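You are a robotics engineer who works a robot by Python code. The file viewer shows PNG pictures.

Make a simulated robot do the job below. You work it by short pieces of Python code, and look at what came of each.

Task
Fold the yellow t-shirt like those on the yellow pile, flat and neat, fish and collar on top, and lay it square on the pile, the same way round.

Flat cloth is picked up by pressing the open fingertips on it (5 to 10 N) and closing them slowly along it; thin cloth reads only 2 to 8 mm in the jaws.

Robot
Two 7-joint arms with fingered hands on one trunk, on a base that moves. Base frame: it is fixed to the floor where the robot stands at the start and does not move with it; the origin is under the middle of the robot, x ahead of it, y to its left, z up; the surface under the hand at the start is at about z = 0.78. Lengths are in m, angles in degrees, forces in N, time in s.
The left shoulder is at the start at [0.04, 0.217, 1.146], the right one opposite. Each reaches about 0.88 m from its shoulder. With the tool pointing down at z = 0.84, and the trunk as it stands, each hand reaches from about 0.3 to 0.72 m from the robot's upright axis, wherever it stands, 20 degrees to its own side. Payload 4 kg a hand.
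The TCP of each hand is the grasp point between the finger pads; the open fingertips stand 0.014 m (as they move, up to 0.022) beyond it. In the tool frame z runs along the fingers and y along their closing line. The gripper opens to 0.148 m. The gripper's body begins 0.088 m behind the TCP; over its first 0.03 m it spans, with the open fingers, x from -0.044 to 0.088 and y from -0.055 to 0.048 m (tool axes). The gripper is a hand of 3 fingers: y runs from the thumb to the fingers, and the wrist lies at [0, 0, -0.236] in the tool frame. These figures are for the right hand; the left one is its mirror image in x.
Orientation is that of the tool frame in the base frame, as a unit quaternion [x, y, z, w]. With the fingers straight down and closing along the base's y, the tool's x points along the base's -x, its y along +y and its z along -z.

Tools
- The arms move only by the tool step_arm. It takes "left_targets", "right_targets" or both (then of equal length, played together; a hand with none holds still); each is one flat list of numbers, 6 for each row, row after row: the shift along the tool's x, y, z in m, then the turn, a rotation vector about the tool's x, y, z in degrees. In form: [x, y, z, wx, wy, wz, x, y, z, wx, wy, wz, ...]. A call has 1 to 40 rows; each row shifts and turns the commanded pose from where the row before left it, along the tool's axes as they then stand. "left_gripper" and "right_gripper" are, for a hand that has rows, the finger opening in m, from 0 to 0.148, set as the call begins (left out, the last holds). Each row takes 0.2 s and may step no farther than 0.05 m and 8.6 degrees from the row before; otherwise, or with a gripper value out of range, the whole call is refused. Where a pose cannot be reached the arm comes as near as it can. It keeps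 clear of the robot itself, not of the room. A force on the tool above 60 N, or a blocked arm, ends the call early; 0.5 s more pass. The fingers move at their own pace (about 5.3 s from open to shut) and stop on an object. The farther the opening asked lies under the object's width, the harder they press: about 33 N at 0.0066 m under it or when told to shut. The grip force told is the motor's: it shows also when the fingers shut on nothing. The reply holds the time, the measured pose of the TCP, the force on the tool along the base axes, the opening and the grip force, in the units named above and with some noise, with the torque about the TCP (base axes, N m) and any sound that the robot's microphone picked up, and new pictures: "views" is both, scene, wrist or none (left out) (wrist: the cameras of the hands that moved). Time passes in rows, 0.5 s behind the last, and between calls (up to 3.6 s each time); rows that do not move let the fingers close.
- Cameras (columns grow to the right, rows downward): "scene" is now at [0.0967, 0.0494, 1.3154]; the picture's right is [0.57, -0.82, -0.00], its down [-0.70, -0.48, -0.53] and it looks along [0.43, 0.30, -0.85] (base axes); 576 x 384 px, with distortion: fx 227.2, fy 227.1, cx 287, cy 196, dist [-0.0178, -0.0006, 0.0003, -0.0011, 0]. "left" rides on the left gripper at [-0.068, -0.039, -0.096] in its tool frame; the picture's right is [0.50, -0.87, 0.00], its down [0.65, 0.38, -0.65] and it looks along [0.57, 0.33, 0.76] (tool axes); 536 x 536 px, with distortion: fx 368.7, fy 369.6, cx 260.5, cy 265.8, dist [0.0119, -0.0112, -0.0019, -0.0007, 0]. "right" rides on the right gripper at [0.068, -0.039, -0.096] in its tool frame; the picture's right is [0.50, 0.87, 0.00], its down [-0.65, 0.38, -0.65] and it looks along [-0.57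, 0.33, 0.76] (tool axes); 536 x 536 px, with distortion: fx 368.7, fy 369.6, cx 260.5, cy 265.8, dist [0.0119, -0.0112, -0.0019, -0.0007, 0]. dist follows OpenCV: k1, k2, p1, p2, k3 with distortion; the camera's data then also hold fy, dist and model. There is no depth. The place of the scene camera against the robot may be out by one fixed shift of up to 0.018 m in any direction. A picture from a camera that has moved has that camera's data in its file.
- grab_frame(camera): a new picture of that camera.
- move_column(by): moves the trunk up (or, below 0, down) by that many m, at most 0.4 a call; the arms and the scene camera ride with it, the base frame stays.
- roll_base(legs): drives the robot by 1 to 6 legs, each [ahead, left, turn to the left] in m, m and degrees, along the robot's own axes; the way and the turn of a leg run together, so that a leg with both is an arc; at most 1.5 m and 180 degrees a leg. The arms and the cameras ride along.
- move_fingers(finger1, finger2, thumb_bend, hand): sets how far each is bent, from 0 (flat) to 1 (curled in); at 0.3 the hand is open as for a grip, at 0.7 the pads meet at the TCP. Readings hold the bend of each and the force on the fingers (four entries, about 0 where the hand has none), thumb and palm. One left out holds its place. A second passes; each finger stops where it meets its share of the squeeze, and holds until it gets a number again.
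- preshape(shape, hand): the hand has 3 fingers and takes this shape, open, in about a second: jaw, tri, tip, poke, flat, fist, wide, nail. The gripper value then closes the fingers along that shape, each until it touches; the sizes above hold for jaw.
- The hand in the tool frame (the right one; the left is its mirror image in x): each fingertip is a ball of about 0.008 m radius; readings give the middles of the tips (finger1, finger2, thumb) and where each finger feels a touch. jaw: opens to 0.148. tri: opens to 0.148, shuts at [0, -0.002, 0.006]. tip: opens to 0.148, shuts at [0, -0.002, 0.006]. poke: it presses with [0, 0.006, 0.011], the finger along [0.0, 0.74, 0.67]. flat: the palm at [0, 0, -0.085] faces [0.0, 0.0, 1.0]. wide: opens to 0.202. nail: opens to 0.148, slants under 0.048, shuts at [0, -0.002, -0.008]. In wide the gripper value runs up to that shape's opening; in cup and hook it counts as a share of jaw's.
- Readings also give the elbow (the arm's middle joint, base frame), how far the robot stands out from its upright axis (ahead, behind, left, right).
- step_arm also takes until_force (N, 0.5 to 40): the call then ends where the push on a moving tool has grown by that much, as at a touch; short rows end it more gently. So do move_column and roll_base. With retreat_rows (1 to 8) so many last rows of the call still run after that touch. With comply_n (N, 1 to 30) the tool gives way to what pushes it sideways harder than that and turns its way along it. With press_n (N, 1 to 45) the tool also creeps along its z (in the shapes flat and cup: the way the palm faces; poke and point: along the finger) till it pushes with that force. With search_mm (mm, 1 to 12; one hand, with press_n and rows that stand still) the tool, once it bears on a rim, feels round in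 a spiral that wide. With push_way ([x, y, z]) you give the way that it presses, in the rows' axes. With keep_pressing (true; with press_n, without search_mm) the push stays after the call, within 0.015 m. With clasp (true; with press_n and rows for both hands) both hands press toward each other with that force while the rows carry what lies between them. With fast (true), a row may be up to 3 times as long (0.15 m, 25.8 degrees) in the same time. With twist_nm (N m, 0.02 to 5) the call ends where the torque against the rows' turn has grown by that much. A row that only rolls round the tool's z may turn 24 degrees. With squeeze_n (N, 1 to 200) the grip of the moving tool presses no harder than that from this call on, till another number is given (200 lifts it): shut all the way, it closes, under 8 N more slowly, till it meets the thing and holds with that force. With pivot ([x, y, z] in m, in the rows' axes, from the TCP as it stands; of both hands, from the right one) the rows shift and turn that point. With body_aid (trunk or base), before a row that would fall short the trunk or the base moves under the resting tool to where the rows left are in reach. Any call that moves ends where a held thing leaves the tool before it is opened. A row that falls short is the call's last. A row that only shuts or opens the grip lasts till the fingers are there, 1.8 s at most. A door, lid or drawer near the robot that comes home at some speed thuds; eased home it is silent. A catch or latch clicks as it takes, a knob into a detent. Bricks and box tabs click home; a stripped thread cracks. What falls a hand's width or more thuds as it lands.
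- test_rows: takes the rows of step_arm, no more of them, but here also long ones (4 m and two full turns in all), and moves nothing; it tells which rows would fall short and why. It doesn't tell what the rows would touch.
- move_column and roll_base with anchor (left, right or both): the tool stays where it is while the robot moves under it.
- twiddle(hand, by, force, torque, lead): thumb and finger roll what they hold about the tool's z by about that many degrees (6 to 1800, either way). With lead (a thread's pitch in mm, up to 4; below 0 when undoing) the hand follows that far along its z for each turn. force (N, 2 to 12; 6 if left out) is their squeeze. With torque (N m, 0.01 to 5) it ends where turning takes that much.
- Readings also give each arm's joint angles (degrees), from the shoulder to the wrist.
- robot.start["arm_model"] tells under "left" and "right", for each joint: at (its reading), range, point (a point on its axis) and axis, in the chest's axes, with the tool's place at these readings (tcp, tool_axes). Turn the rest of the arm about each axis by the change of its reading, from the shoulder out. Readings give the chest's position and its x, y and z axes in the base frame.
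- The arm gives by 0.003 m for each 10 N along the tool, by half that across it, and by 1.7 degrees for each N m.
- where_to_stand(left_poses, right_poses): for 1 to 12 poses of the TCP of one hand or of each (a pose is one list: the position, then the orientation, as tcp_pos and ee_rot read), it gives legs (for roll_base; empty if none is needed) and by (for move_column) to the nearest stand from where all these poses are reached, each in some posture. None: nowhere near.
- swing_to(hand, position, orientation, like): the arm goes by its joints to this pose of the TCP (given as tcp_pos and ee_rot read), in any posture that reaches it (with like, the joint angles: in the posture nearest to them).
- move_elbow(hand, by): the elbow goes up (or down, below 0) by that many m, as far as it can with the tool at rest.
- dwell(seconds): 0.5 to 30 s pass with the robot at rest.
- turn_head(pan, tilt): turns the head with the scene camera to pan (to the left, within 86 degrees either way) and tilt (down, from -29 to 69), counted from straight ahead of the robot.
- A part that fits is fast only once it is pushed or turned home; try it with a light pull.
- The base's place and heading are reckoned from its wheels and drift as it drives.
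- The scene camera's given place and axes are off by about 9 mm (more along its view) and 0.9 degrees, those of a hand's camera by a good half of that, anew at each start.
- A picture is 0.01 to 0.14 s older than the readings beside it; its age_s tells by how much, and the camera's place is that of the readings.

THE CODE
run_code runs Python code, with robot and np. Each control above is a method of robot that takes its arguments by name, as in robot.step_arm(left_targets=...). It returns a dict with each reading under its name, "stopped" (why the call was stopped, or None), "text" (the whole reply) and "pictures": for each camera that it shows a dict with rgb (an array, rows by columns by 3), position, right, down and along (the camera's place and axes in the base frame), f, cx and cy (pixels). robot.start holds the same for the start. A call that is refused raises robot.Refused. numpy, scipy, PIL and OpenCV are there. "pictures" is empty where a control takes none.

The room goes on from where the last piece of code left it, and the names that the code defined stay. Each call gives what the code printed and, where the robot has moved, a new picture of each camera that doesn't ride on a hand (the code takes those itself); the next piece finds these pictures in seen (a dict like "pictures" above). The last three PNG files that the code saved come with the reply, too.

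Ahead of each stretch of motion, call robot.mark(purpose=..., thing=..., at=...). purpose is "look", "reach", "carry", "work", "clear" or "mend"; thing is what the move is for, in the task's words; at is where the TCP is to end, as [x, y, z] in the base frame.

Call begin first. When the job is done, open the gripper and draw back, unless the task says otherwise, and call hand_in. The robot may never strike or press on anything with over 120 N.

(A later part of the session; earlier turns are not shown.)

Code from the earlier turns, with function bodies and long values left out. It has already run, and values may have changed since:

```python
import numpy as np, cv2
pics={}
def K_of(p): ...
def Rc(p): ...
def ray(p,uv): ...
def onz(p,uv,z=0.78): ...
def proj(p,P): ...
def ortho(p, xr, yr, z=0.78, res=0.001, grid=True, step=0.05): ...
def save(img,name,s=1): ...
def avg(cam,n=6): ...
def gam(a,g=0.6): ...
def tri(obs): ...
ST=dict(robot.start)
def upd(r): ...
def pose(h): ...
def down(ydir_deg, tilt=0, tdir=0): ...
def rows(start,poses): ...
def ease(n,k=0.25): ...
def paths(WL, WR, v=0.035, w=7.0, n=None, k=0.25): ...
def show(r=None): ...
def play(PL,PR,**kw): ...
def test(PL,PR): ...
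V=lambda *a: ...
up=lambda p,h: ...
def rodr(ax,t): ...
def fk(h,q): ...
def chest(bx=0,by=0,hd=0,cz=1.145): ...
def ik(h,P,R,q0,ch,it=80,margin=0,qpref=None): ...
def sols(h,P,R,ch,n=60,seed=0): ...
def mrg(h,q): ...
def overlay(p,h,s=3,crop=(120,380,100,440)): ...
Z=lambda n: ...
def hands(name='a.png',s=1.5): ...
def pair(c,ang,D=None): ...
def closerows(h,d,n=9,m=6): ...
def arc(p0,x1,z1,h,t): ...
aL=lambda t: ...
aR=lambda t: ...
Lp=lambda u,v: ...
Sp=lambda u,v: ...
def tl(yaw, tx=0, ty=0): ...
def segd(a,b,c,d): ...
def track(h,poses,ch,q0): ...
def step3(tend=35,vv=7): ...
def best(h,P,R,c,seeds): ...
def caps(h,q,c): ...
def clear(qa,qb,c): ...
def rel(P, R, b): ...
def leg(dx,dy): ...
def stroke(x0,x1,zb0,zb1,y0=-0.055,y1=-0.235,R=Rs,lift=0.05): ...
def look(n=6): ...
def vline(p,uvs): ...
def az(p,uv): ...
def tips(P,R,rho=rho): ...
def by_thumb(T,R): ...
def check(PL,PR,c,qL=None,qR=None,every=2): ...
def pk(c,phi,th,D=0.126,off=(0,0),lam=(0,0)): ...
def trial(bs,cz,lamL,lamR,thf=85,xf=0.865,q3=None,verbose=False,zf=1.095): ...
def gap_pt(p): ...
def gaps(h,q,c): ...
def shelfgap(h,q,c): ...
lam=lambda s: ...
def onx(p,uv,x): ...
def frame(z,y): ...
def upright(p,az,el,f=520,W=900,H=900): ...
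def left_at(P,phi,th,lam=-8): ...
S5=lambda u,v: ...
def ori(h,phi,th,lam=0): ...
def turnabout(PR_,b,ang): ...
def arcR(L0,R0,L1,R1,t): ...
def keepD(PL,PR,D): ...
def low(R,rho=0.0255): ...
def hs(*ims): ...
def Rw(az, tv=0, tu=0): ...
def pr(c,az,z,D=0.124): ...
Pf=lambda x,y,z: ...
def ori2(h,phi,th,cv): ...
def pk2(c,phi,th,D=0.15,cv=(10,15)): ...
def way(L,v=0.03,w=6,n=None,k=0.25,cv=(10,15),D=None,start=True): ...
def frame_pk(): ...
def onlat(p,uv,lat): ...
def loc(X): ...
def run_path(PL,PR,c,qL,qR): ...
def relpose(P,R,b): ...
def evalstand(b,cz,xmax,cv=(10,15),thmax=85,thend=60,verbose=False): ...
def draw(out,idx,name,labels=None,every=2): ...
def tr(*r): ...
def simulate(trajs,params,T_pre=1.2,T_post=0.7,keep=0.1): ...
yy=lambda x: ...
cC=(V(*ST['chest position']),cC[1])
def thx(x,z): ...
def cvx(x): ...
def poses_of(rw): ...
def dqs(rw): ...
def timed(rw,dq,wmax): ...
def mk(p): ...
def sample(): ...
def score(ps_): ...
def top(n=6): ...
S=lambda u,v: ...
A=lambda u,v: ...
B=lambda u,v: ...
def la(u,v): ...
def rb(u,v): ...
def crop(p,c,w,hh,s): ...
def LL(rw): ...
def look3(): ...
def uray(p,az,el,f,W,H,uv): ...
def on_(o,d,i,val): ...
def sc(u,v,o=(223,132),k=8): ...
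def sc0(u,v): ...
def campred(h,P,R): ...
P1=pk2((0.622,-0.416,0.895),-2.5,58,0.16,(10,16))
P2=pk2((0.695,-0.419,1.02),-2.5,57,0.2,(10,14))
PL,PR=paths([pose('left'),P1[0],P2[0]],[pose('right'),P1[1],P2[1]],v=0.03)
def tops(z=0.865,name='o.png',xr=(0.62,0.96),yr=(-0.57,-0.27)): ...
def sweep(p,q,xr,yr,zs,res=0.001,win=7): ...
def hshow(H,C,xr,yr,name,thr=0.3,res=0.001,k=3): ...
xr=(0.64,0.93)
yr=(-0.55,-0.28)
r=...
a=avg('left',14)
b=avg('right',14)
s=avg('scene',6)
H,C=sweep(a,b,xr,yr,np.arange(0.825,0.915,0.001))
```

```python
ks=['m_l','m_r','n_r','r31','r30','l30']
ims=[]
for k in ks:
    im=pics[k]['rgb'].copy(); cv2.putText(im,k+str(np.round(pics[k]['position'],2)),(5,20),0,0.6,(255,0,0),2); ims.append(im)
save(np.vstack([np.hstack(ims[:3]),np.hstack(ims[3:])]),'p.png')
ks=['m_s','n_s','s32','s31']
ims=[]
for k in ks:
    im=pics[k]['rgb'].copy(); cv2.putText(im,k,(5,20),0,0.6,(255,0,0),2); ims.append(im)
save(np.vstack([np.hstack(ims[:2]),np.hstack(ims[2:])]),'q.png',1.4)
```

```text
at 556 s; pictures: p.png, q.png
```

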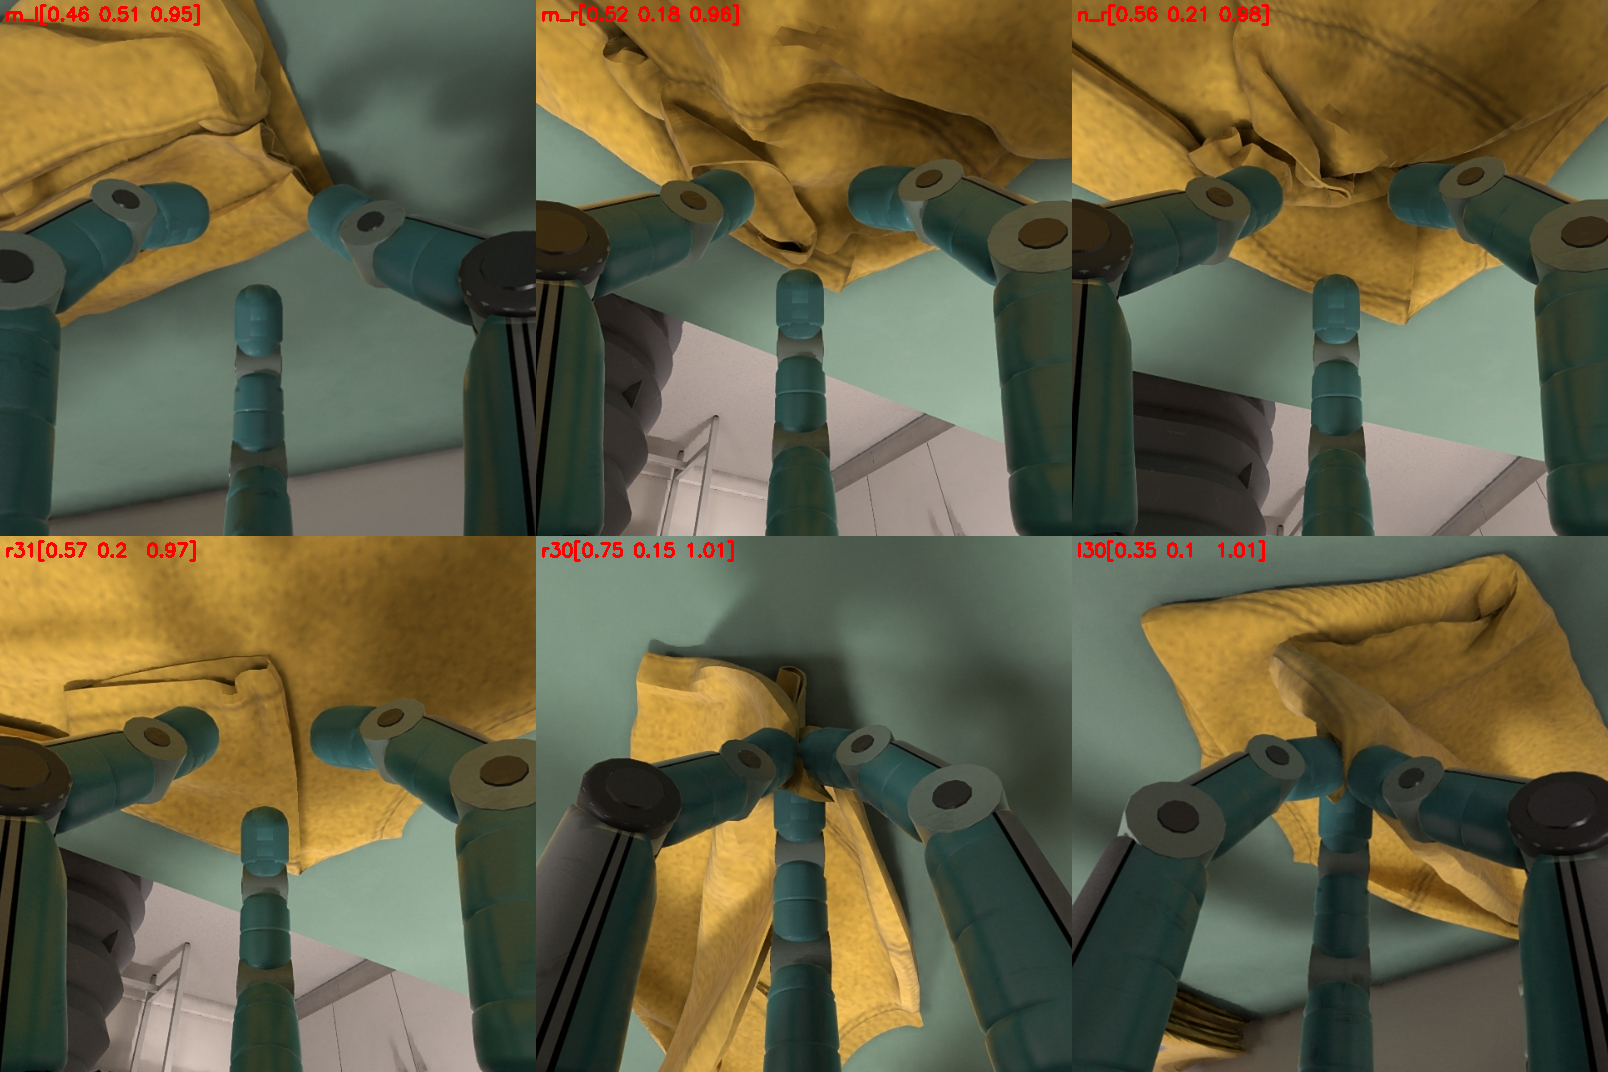

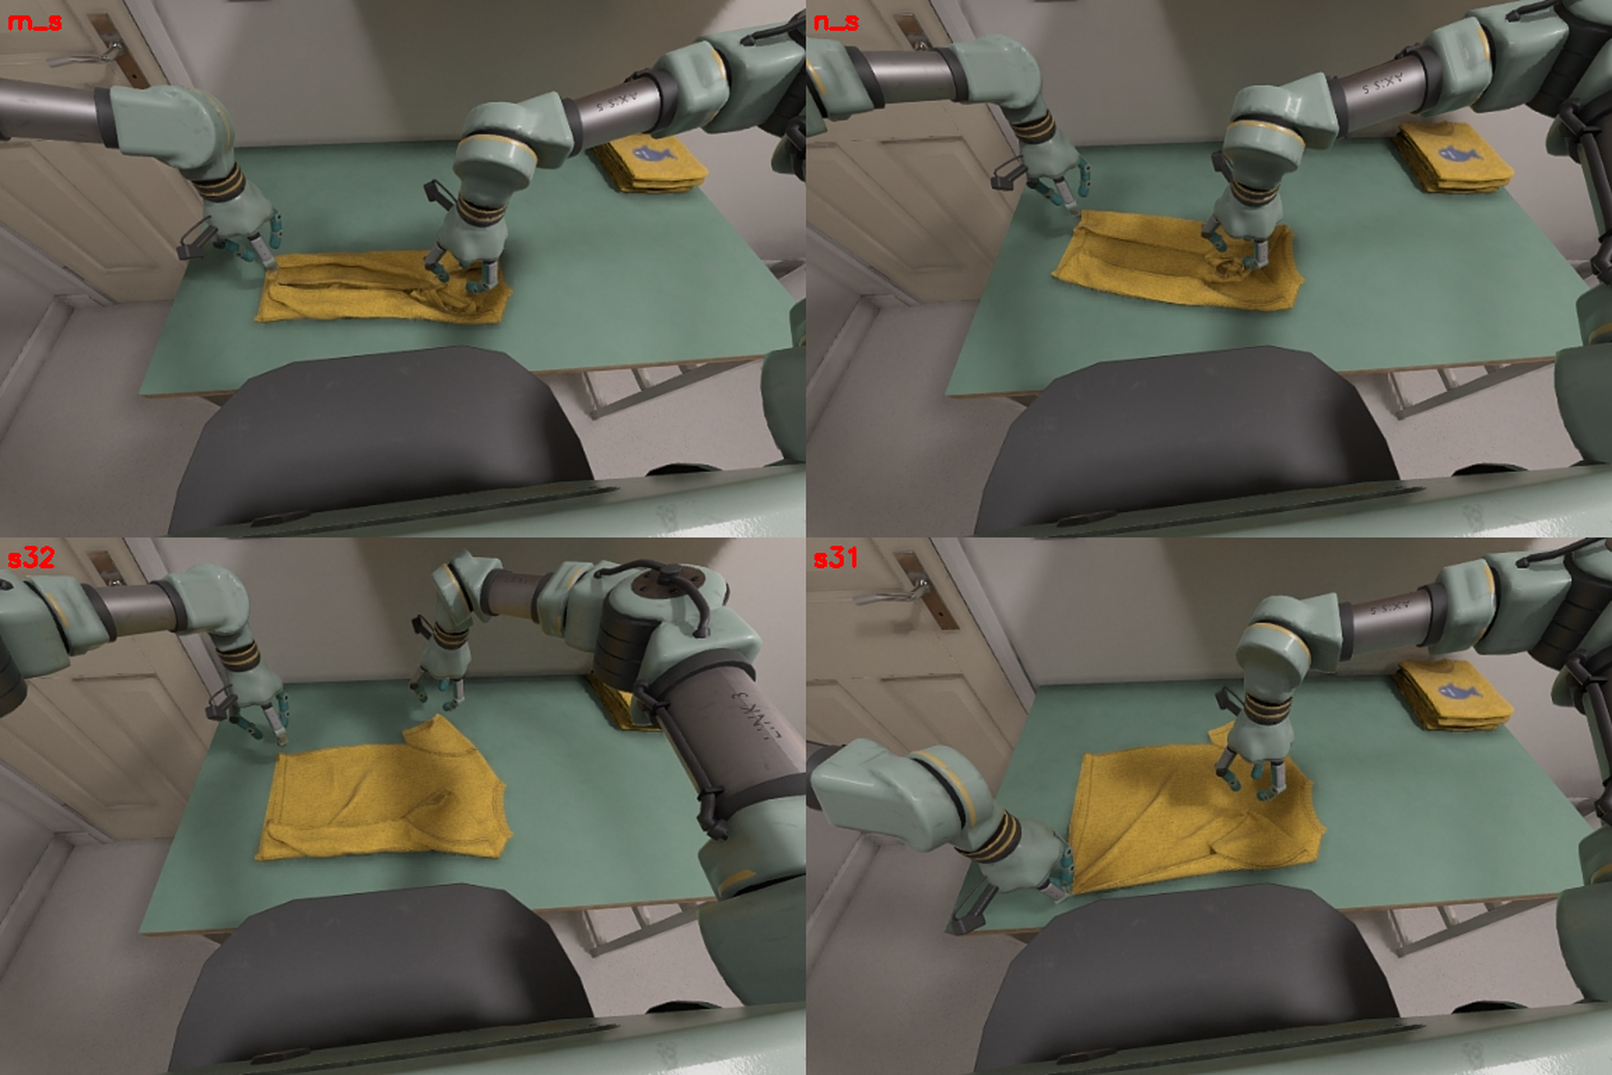

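```python
for h in('left','right'): r=upd(robot.preshape(shape='jaw',hand=h))
for h in('left','right'): print(h,ST[h+'_bend'],ST[h+'_fingertips'],ST[h+'_contact_force'])
a=avg('left',14);b=avg('right',14);s=avg('scene',6); pics['h11']=(s,a,b)
save(np.hstack([gam(upright(a,-40,-60,f=800,W=800,H=800)),gam(upright(b,43,-60,f=800,W=800,H=800))]),'u.png')
tops(0.87)
H,C=sweep(a,b,xr,yr,np.arange(0.825,0.915,0.001),win=6)
hshow(H,C,xr,yr,'h.png',thr=0.35)
```

```text
left [0.3, 0.3, 0.3] [[-0.0711, 0.0406, 0.0056], [0.0714, 0.0409, 0.0059], [0.0005, -0.082, 0.0066]] [-1.6, -1.7, 1.1]
right [0.33, 0.31, 0.31] [[0.0654, 0.0376, 0.009], [-0.0684, 0.0396, 0.0065], [0.0003, -0.0794, 0.0073]] [-0.3, -0.1, 0.6]
at 558 s; pictures: scene, u.png, o.png, h.png
```

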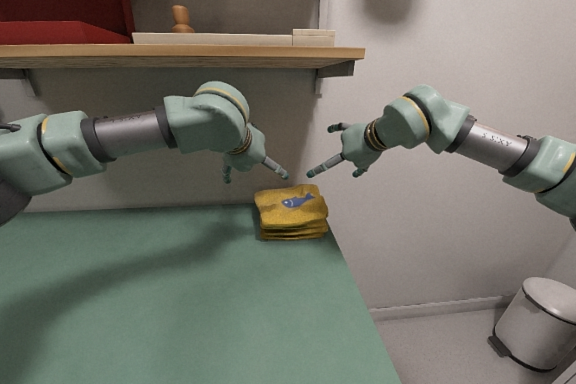

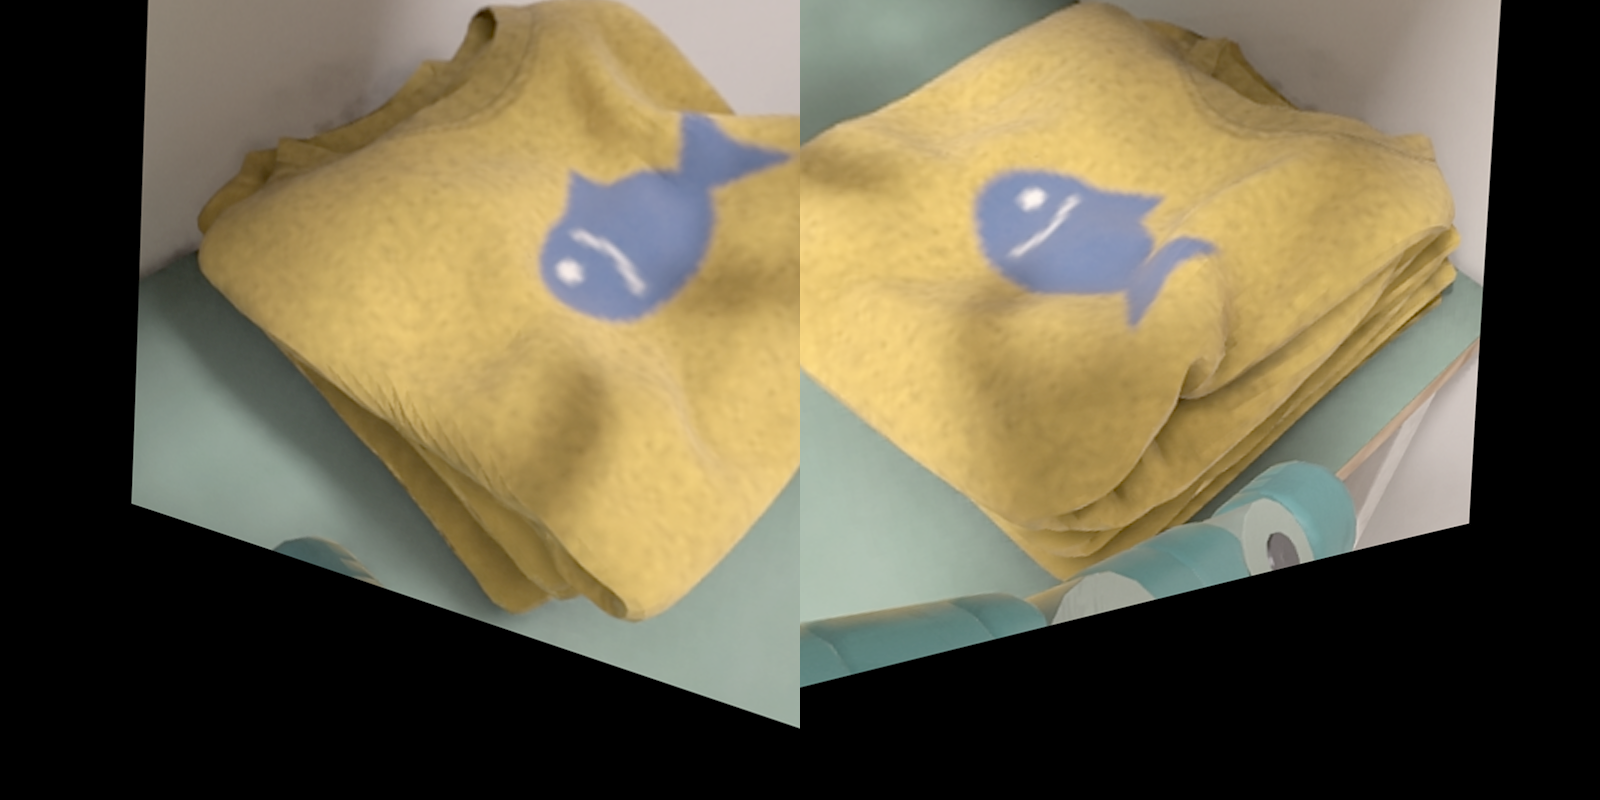

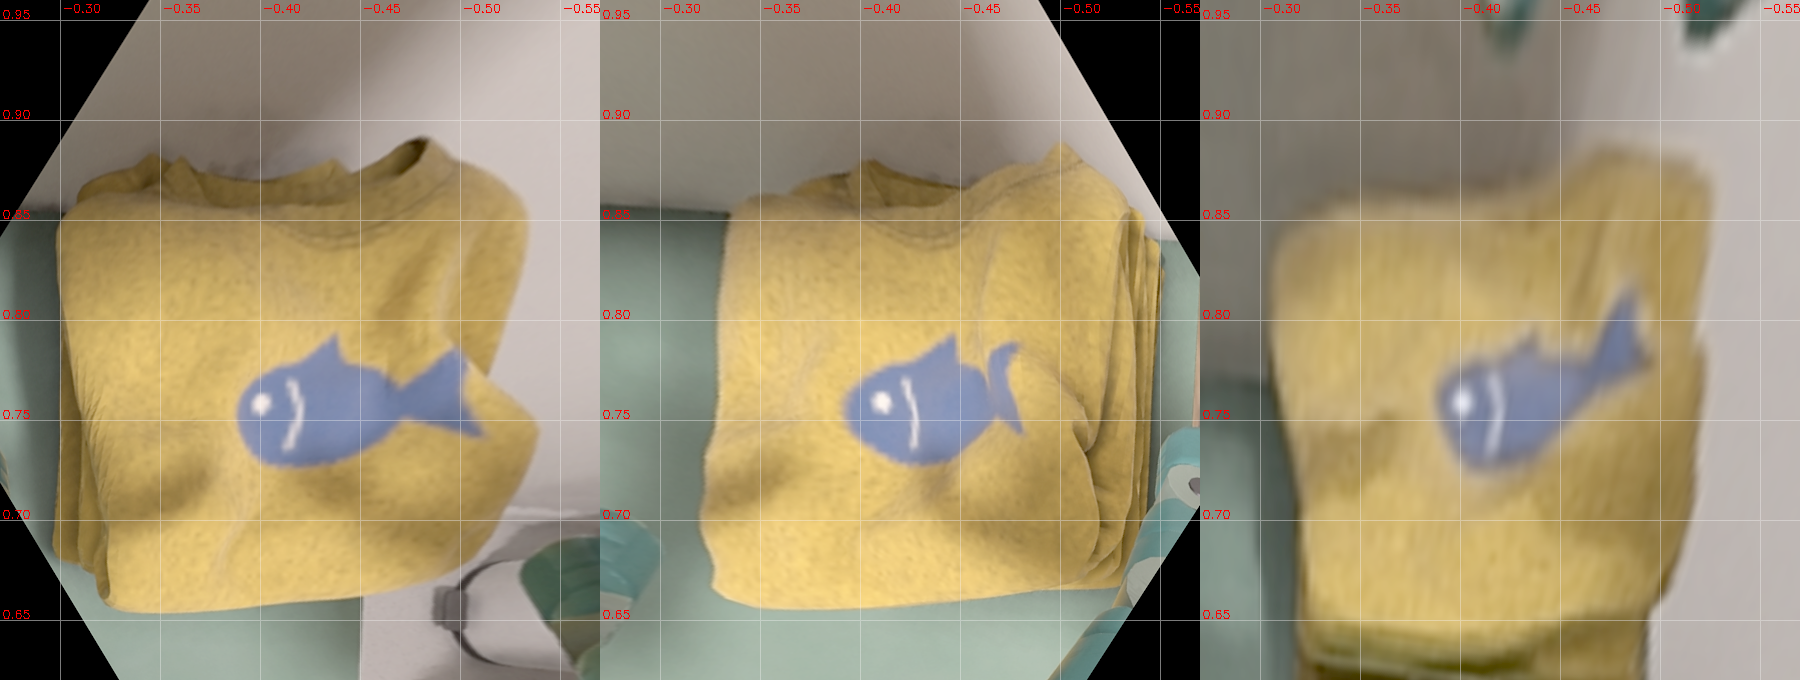

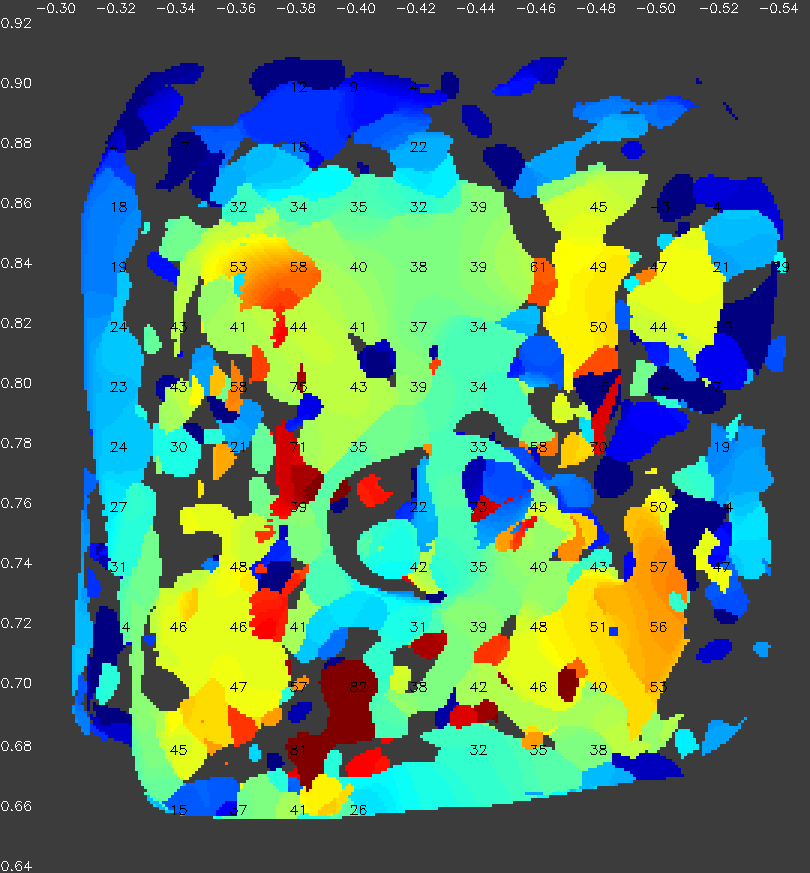

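```python
print(ST['stands out'])
def hp(h,P,th,cv,phi=-2.5): return (V(*P),ori2(h,phi,th,cv))
WL=[pose('left'),hp('left',(0.79,-0.340,0.975),60,10),hp('left',(0.848,-0.350,0.912),62,9)]
WR=[pose('right'),hp('right',(0.785,-0.497,0.975),60,13),hp('right',(0.840,-0.486,0.912),62,12)]
PL,PR=paths(WL,WR,n=20)
test(PL,PR); qL,qR=check(PL,PR,cC,None,None,5)
check([hp('left',(0.853,-0.350,0.86),62,9)],[hp('right',(0.855,-0.487,0.86),62,12)],cC,qL,qR)
# finger clearance between the hands while closing
for i,(l,r_) in enumerate(zip(PL,PR)):
    op=max(0.035,0.148-0.028*0.2*i); rho_=0.008+op/2
    d=min(np.linalg.norm(p-q) for p in tips(*l,rho_) for q in tips(*r_,rho_))
    if i%3==0: print(i,round(op,3),round(d,3),tips(*l,rho_)[:,2].min().round(3))
```

```text
[0.76, 0.28, 0.38, 0.5]
every row is in reach
0 [ 0.699 -0.419  1.019] e 0.000 0.000 shelf 0.092 0.077 arm 0.110 [110  21 -90  89  81 -82 -83] [ 104   39  -83   91 -132   68   31]
5 [ 0.741 -0.419  1.003] e 0.000 0.000 shelf 0.073 0.065 arm 0.089 [106  18 -90  80  76 -76 -90] [ 101   33  -83   81 -133   64   29]
10 [ 0.789 -0.418  0.974] e 0.000 0.000 shelf 0.077 0.056 arm 0.067 [101  13 -90  68  69 -67 -97] [  97   27  -83   70 -133   57   27]
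15 [ 0.829 -0.418  0.934] e 0.000 0.000 shelf 0.111 0.083 arm 0.050 [  96    8  -91   54   64  -58 -104] [  93   20  -82   58 -133   49   25]
19 [ 0.844 -0.418  0.912] e 0.000 0.000 shelf 0.134 0.104 arm 0.044 [  94    5  -91   47   62  -53 -107] [  90   18  -81   53 -133   45   24]
0 [ 0.854 -0.418  0.86 ] e 0.000 0.000 shelf 0.186 0.155 arm 0.045 [  90    4  -93   45   56  -48 -105] [  85   15  -80   45 -131   38   21]
0 0.148 0.058 0.975
3 0.131 0.061 0.972
6 0.114 0.06 0.962
9 0.098 0.062 0.949
12 0.081 0.065 0.932
15 0.064 0.071 0.911
18 0.047 0.081 0.897
at 558 s; pictures: scene
```

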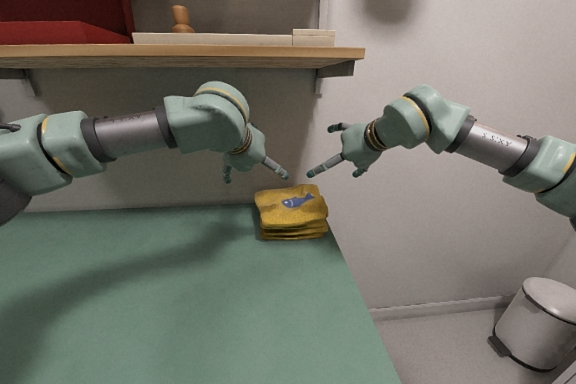

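```python
TH=55
WL=[pose('left'),hp('left',(0.79,-0.340,0.972),56,10),hp('left',(0.848,-0.350,0.914),TH,9)]
WR=[pose('right'),hp('right',(0.785,-0.497,0.972),56,13),hp('right',(0.840,-0.486,0.914),TH,12)]
PL,PR=paths(WL,WR,n=19)
test(PL,PR); qL,qR=check(PL,PR,cC,None,None,4)
q2=check([hp('left',(0.853,-0.350,0.862),TH,9)],[hp('right',(0.855,-0.487,0.862),TH,12)],cC,qL,qR)
ok=min(min(shelfgap('left',ik('left',*l,qL,cC,margin=2)[0],cC),shelfgap('right',ik('right',*r_,qR,cC,margin=2)[0],cC)) for l,r_ in zip(PL,PR))
print(ok)
if ok>0.03 and q2[0][3]>20:
    robot.mark(purpose='reach',thing='yellow t-shirt',at=[0.844,-0.418,0.914])
    r=play(PL,PR,left_gripper=0.035,right_gripper=0.035); show(r)
    s,a,b=look3()
```

```text
every row is in reach
0 [ 0.699 -0.419  1.019] e 0.000 0.000 shelf 0.091 0.077 arm 0.110 [110  21 -90  89  81 -82 -83] [ 104   39  -83   91 -132   68   31]
4 [ 0.731 -0.419  1.006] e 0.000 0.000 shelf 0.071 0.065 arm 0.093 [107  18 -90  81  79 -78 -89] [ 103   34  -83   82 -131   66   28]
8 [ 0.773 -0.419  0.982] e 0.000 0.000 shelf 0.061 0.044 arm 0.073 [103  14 -89  69  76 -72 -98] [ 100   28  -83   71 -129   61   24]
12 [ 0.81  -0.418  0.953] e 0.000 0.000 shelf 0.073 0.047 arm 0.058 [ 100    9  -89   55   75  -65 -107] [  97   21  -83   58 -126   57   19]
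16 [ 0.838 -0.418  0.922] e 0.000 0.000 shelf 0.100 0.070 arm 0.047 [  96    3  -88   41   75  -58 -117] [  94   15  -82   46 -123   53   13]
18 [ 0.844 -0.418  0.914] e 0.000 0.000 shelf 0.107 0.077 arm 0.044 [  95    1  -88   36   76  -56 -121] [  93   14  -81   43 -122   52   11]
0 [ 0.854 -0.418  0.862] e 0.000 0.000 shelf 0.159 0.129 arm 0.045 [  91    0  -90   35   72  -51 -120] [  88   10  -79   34 -120   46    6]
0.04246885044070263
stopped: None t 563.6
left [0.8484, -0.3496, 0.9143] z-axis [ 0.8  -0.19 -0.56] F [-1.2, -1.3, 1.5] open 0.0345 grip 0.1 q [96.3, 2.2, -87.2, 40.4, 74.2, -58.3, -117.0] elb [0.433, -0.135, 1.019]
right [0.8403, -0.487, 0.9141] z-axis [ 0.81  0.17 -0.56] F [-0.4, 0.2, 1.3] open 0.0371 grip 0.0 q [93.9, 15.6, -81.1, 46.8, -124.6, 53.2, 13.4] elb [0.384, -0.619, 1.006]
base [0.0134, -0.2952, -5.3] chest [0.0184, -0.2988, 0.9764]
   left joints allow a turn about the tool's z of : [50.0, -300.0]
   right joints allow a turn about the tool's z of : [180.0, -190.0]
crop origin (223, 132)
at 564 s; pictures: scene, s.png, a.png
```

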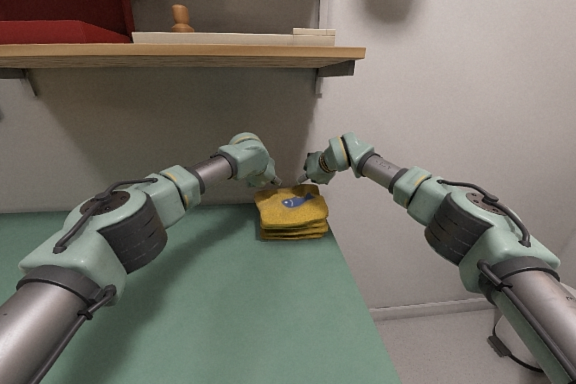

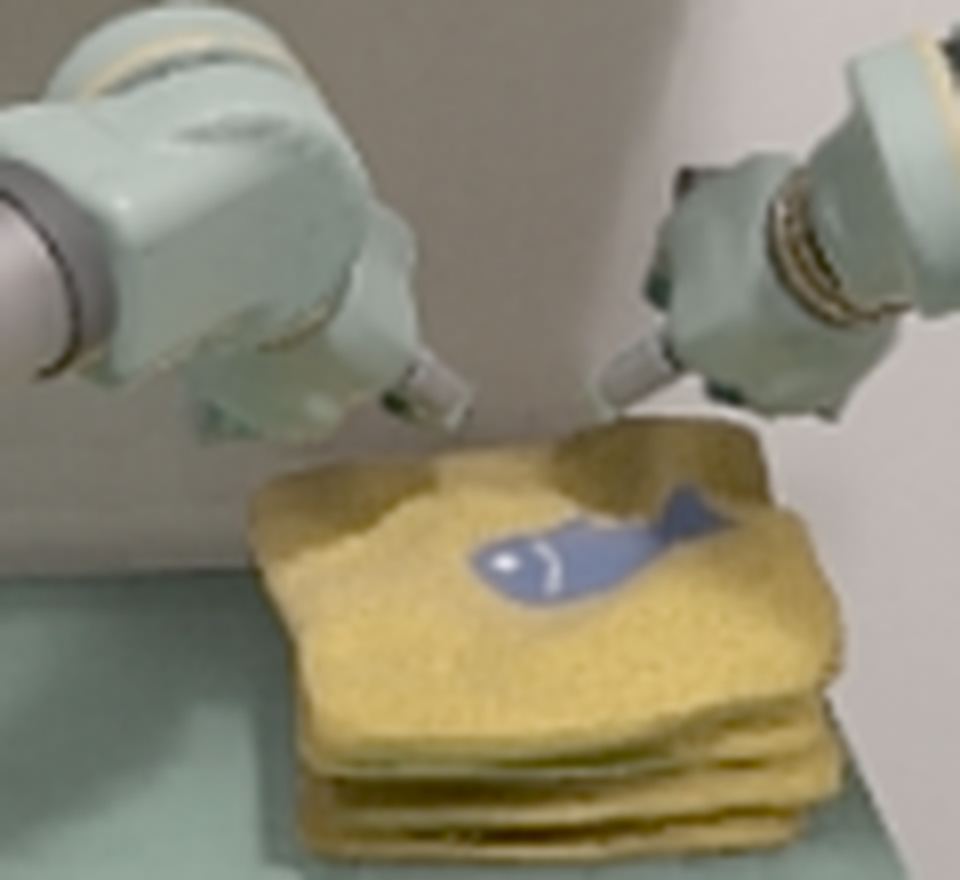

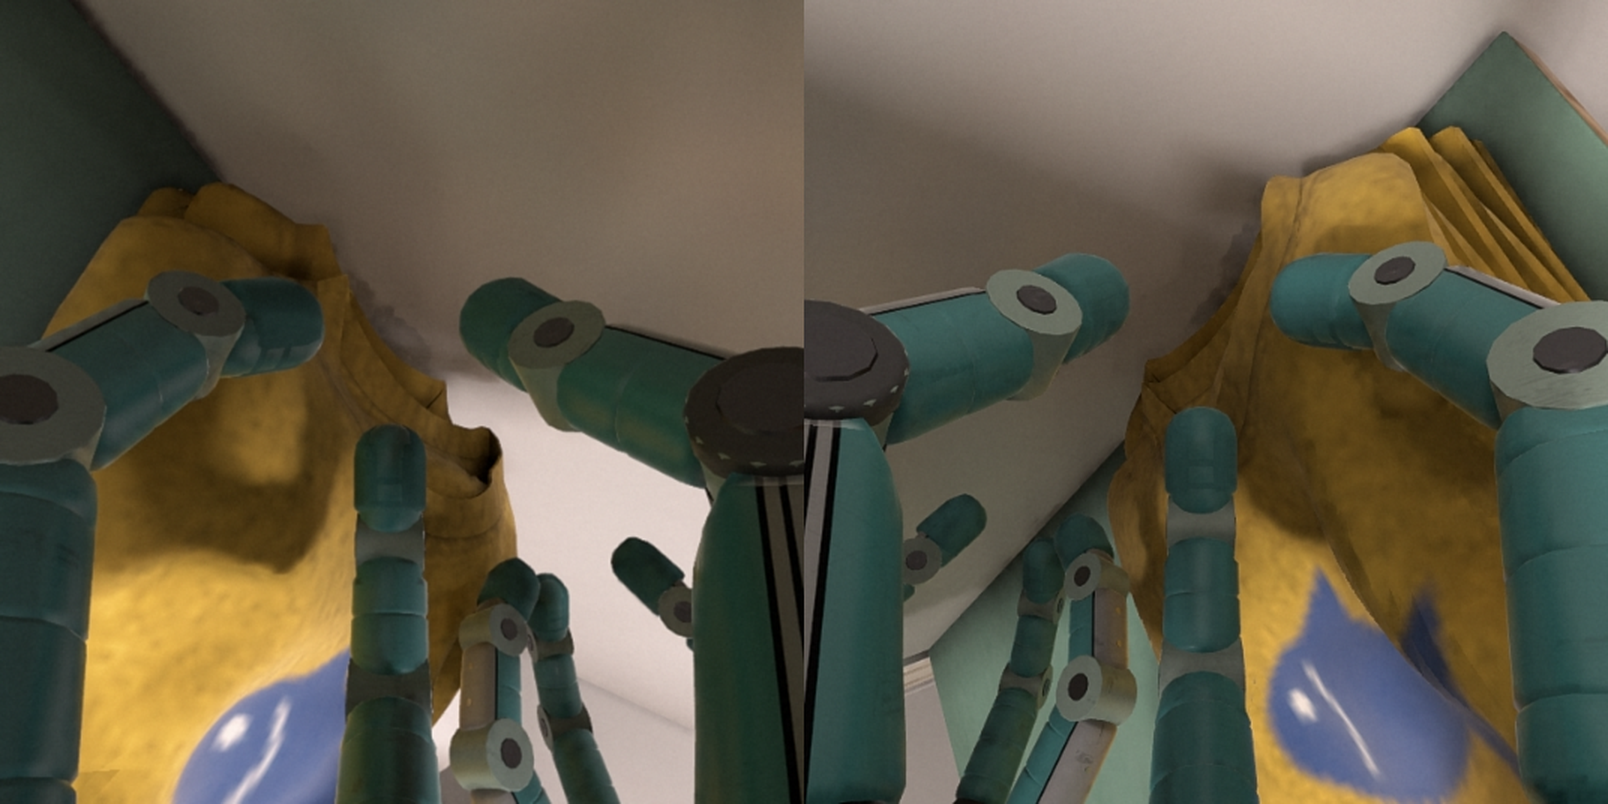

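```python
WL=[pose('left'),hp('left',(0.849,-0.350,0.897),TH,9),hp('left',(0.856,-0.353,0.878),TH,9),hp('left',(0.857,-0.353,0.861),TH,9)]
WR=[pose('right'),hp('right',(0.841,-0.487,0.899),TH,12),hp('right',(0.855,-0.488,0.879),TH,12),hp('right',(0.857,-0.488,0.861),TH,12)]
PL,PR=paths(WL,WR,n=14,k=0.1)
robot.mark(purpose='work',thing='yellow t-shirt',at=[0.857,-0.42,0.863])
r=play(PL,PR,until_force=6); show(r)
s,a,b=look3()
```

```text
stopped: stopped in row 14 (right hand): the force on the tool changed by as much as was asked; the commanded pose now lies on the row's line, as far along as the tool got t 567.1
left [0.8567, -0.3532, 0.8683] z-axis [ 0.8  -0.19 -0.57] F [-1.5, -1.8, 6.4] open 0.0347 grip 0.1 q [92.0, -0.4, -87.5, 34.9, 70.8, -52.9, -119.9] elb [0.432, -0.151, 0.991]
right [0.8559, -0.4872, 0.8702] z-axis [ 0.81  0.18 -0.56] F [0.0, -0.3, 6.2] open 0.036 grip 0.0 q [89.6, 11.8, -79.2, 37.9, -121.5, 47.4, 8.4] elb [0.391, -0.596, 0.98]
base [0.0134, -0.2952, -5.3] chest [0.017, -0.2987, 0.9764]
   left joints allow a turn about the tool's z of : [50.0, -310.0]
   right joints allow a turn about the tool's z of : [180.0, -180.0]
   stopped in row 14 (right hand) : the force on the tool changed by as much as was asked; the commanded pose now lies on the row's line, as far along as the tool got
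crop origin (223, 132)
at 567 s; pictures: scene, s.png, a.png
```

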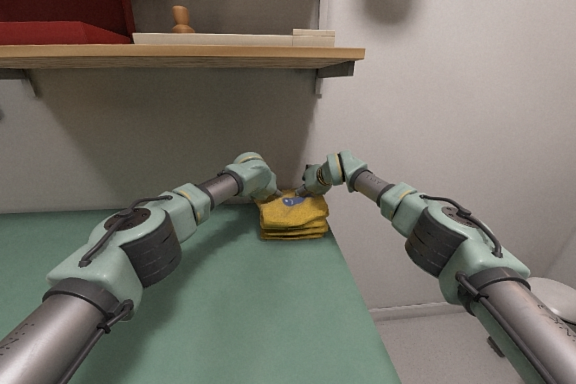

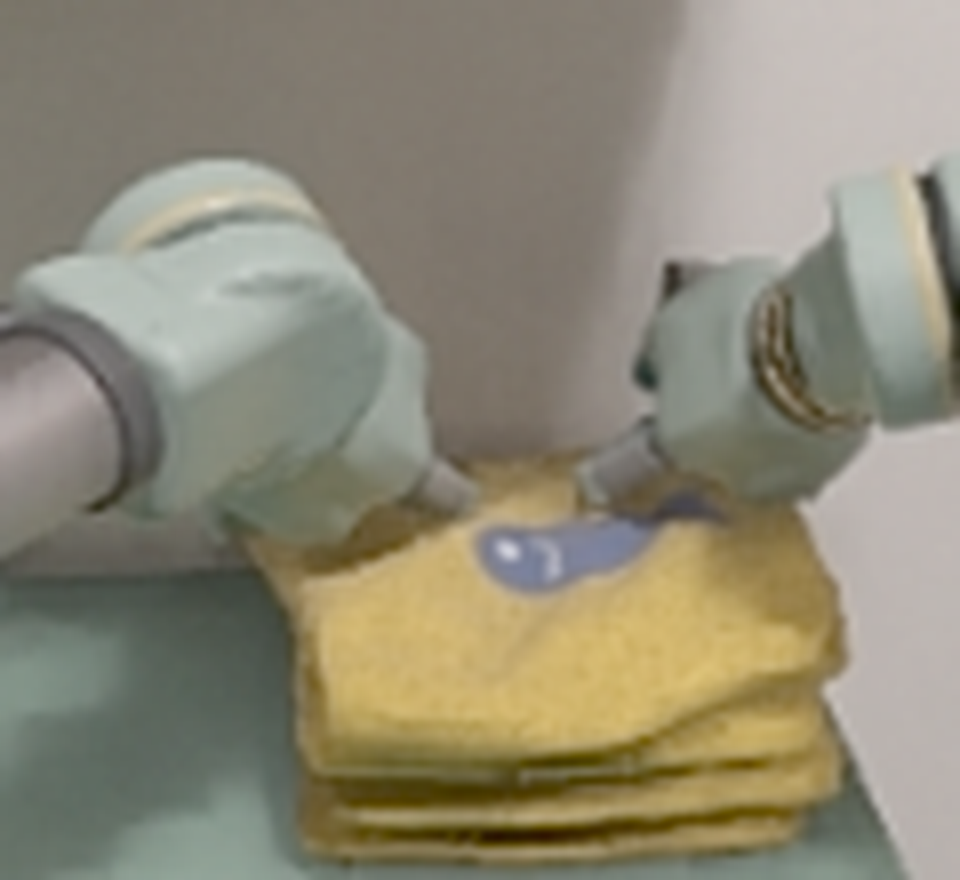

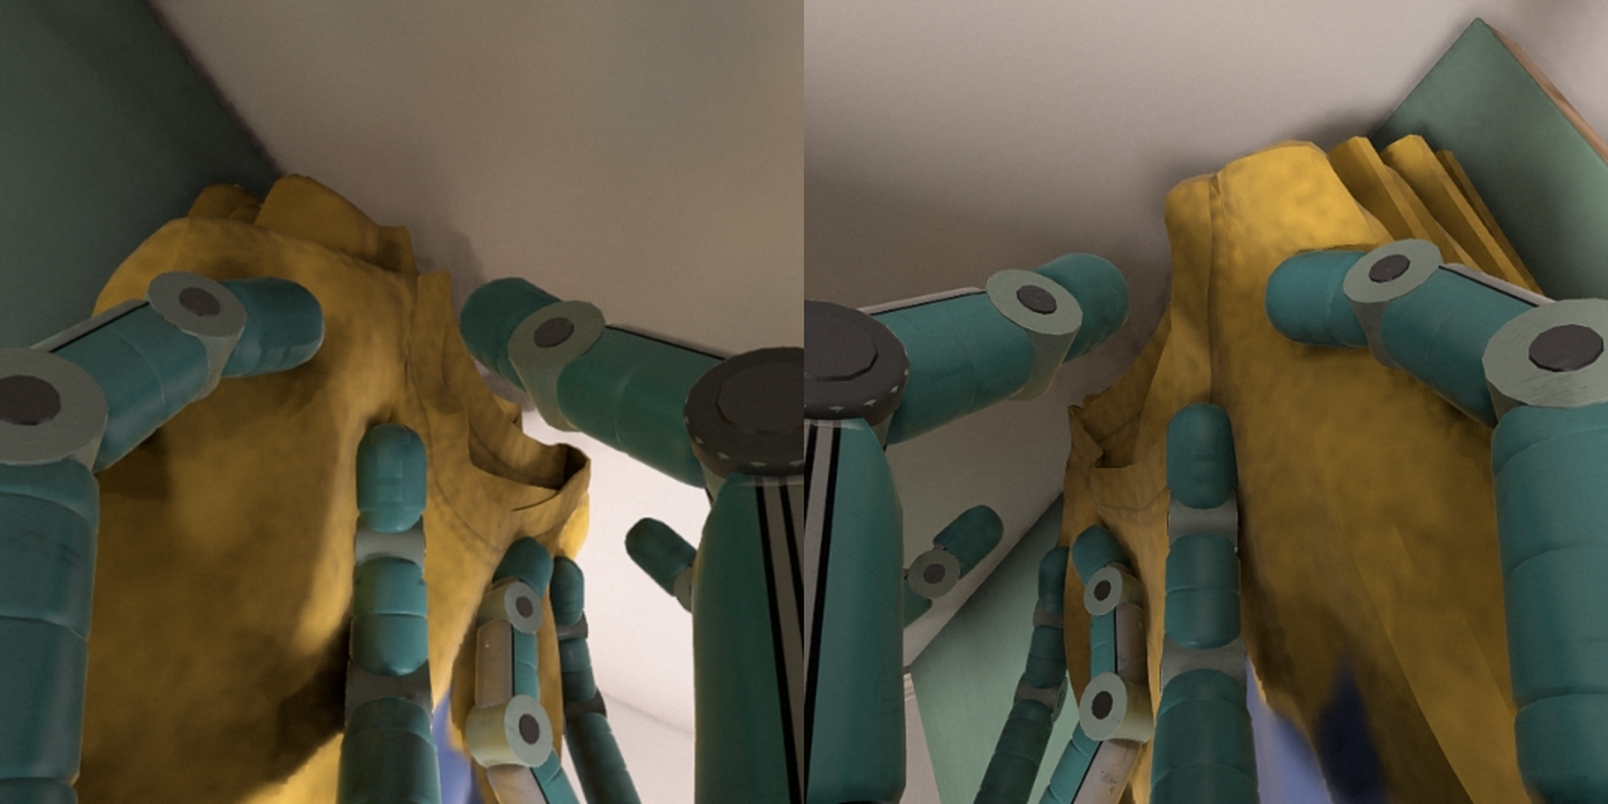

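```python
WL=[pose('left'),hp('left',(0.856,-0.353,0.905),TH,9),hp('left',(0.80,-0.352,0.935),57,10),hp('left',(0.742,-0.352,0.925),60,10)]
WR=[pose('right'),hp('right',(0.856,-0.488,0.905),TH,12),hp('right',(0.80,-0.487,0.937),57,13),hp('right',(0.742,-0.487,0.927),60,14)]
PL,PR=paths(WL,WR,v=0.022)
print(len(PL)); check(PL,PR,cC,None,None,4)
robot.mark(purpose='reach',thing='yellow t-shirt',at=[0.742,-0.42,0.926])
r=play(PL,PR); show(r)
s,a,b=look3(); pics['h12']=(s,a,b)
```

```text
9
0 [ 0.856 -0.42   0.88 ] e 0.000 0.000 shelf 0.142 0.111 arm 0.043 [  92   -2  -86   30   73  -52 -124] [  90    9  -78   33 -119   47    4]
4 [ 0.81  -0.42   0.935] e 0.000 0.000 shelf 0.097 0.067 arm 0.045 [  97    9  -88   58   70  -64 -104] [  95   21  -83   59 -129   54   22]
8 [ 0.742 -0.42   0.926] e 0.000 0.000 shelf 0.143 0.120 arm 0.046 [ 97  16 -91  84  63 -76 -81] [  93   33  -85   86 -144   58   40]
stopped: None t 570.6
left [0.7423, -0.3513, 0.9231] z-axis [ 0.84 -0.21 -0.49] F [-1.4, -1.7, 1.5] open 0.0343 grip 0.0 q [97.9, 16.9, -90.1, 85.4, 63.0, -77.1, -80.7] elb [0.433, -0.041, 1.026]
right [0.7422, -0.4864, 0.9245] z-axis [ 0.85  0.2  -0.49] F [-0.1, 0.3, 1.1] open 0.0359 grip 0.2 q [93.8, 33.4, -83.5, 87.7, -144.6, 60.2, 40.0] elb [0.336, -0.722, 1.001]
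base [0.0134, -0.2952, -5.3] chest [0.0178, -0.2989, 0.9757]
   left joints allow a turn about the tool's z of : [120.0, -310.0]
   right joints allow a turn about the tool's z of : [160.0, -280.0]
crop origin (223, 132)
at 571 s; pictures: scene, s.png, a.png
```

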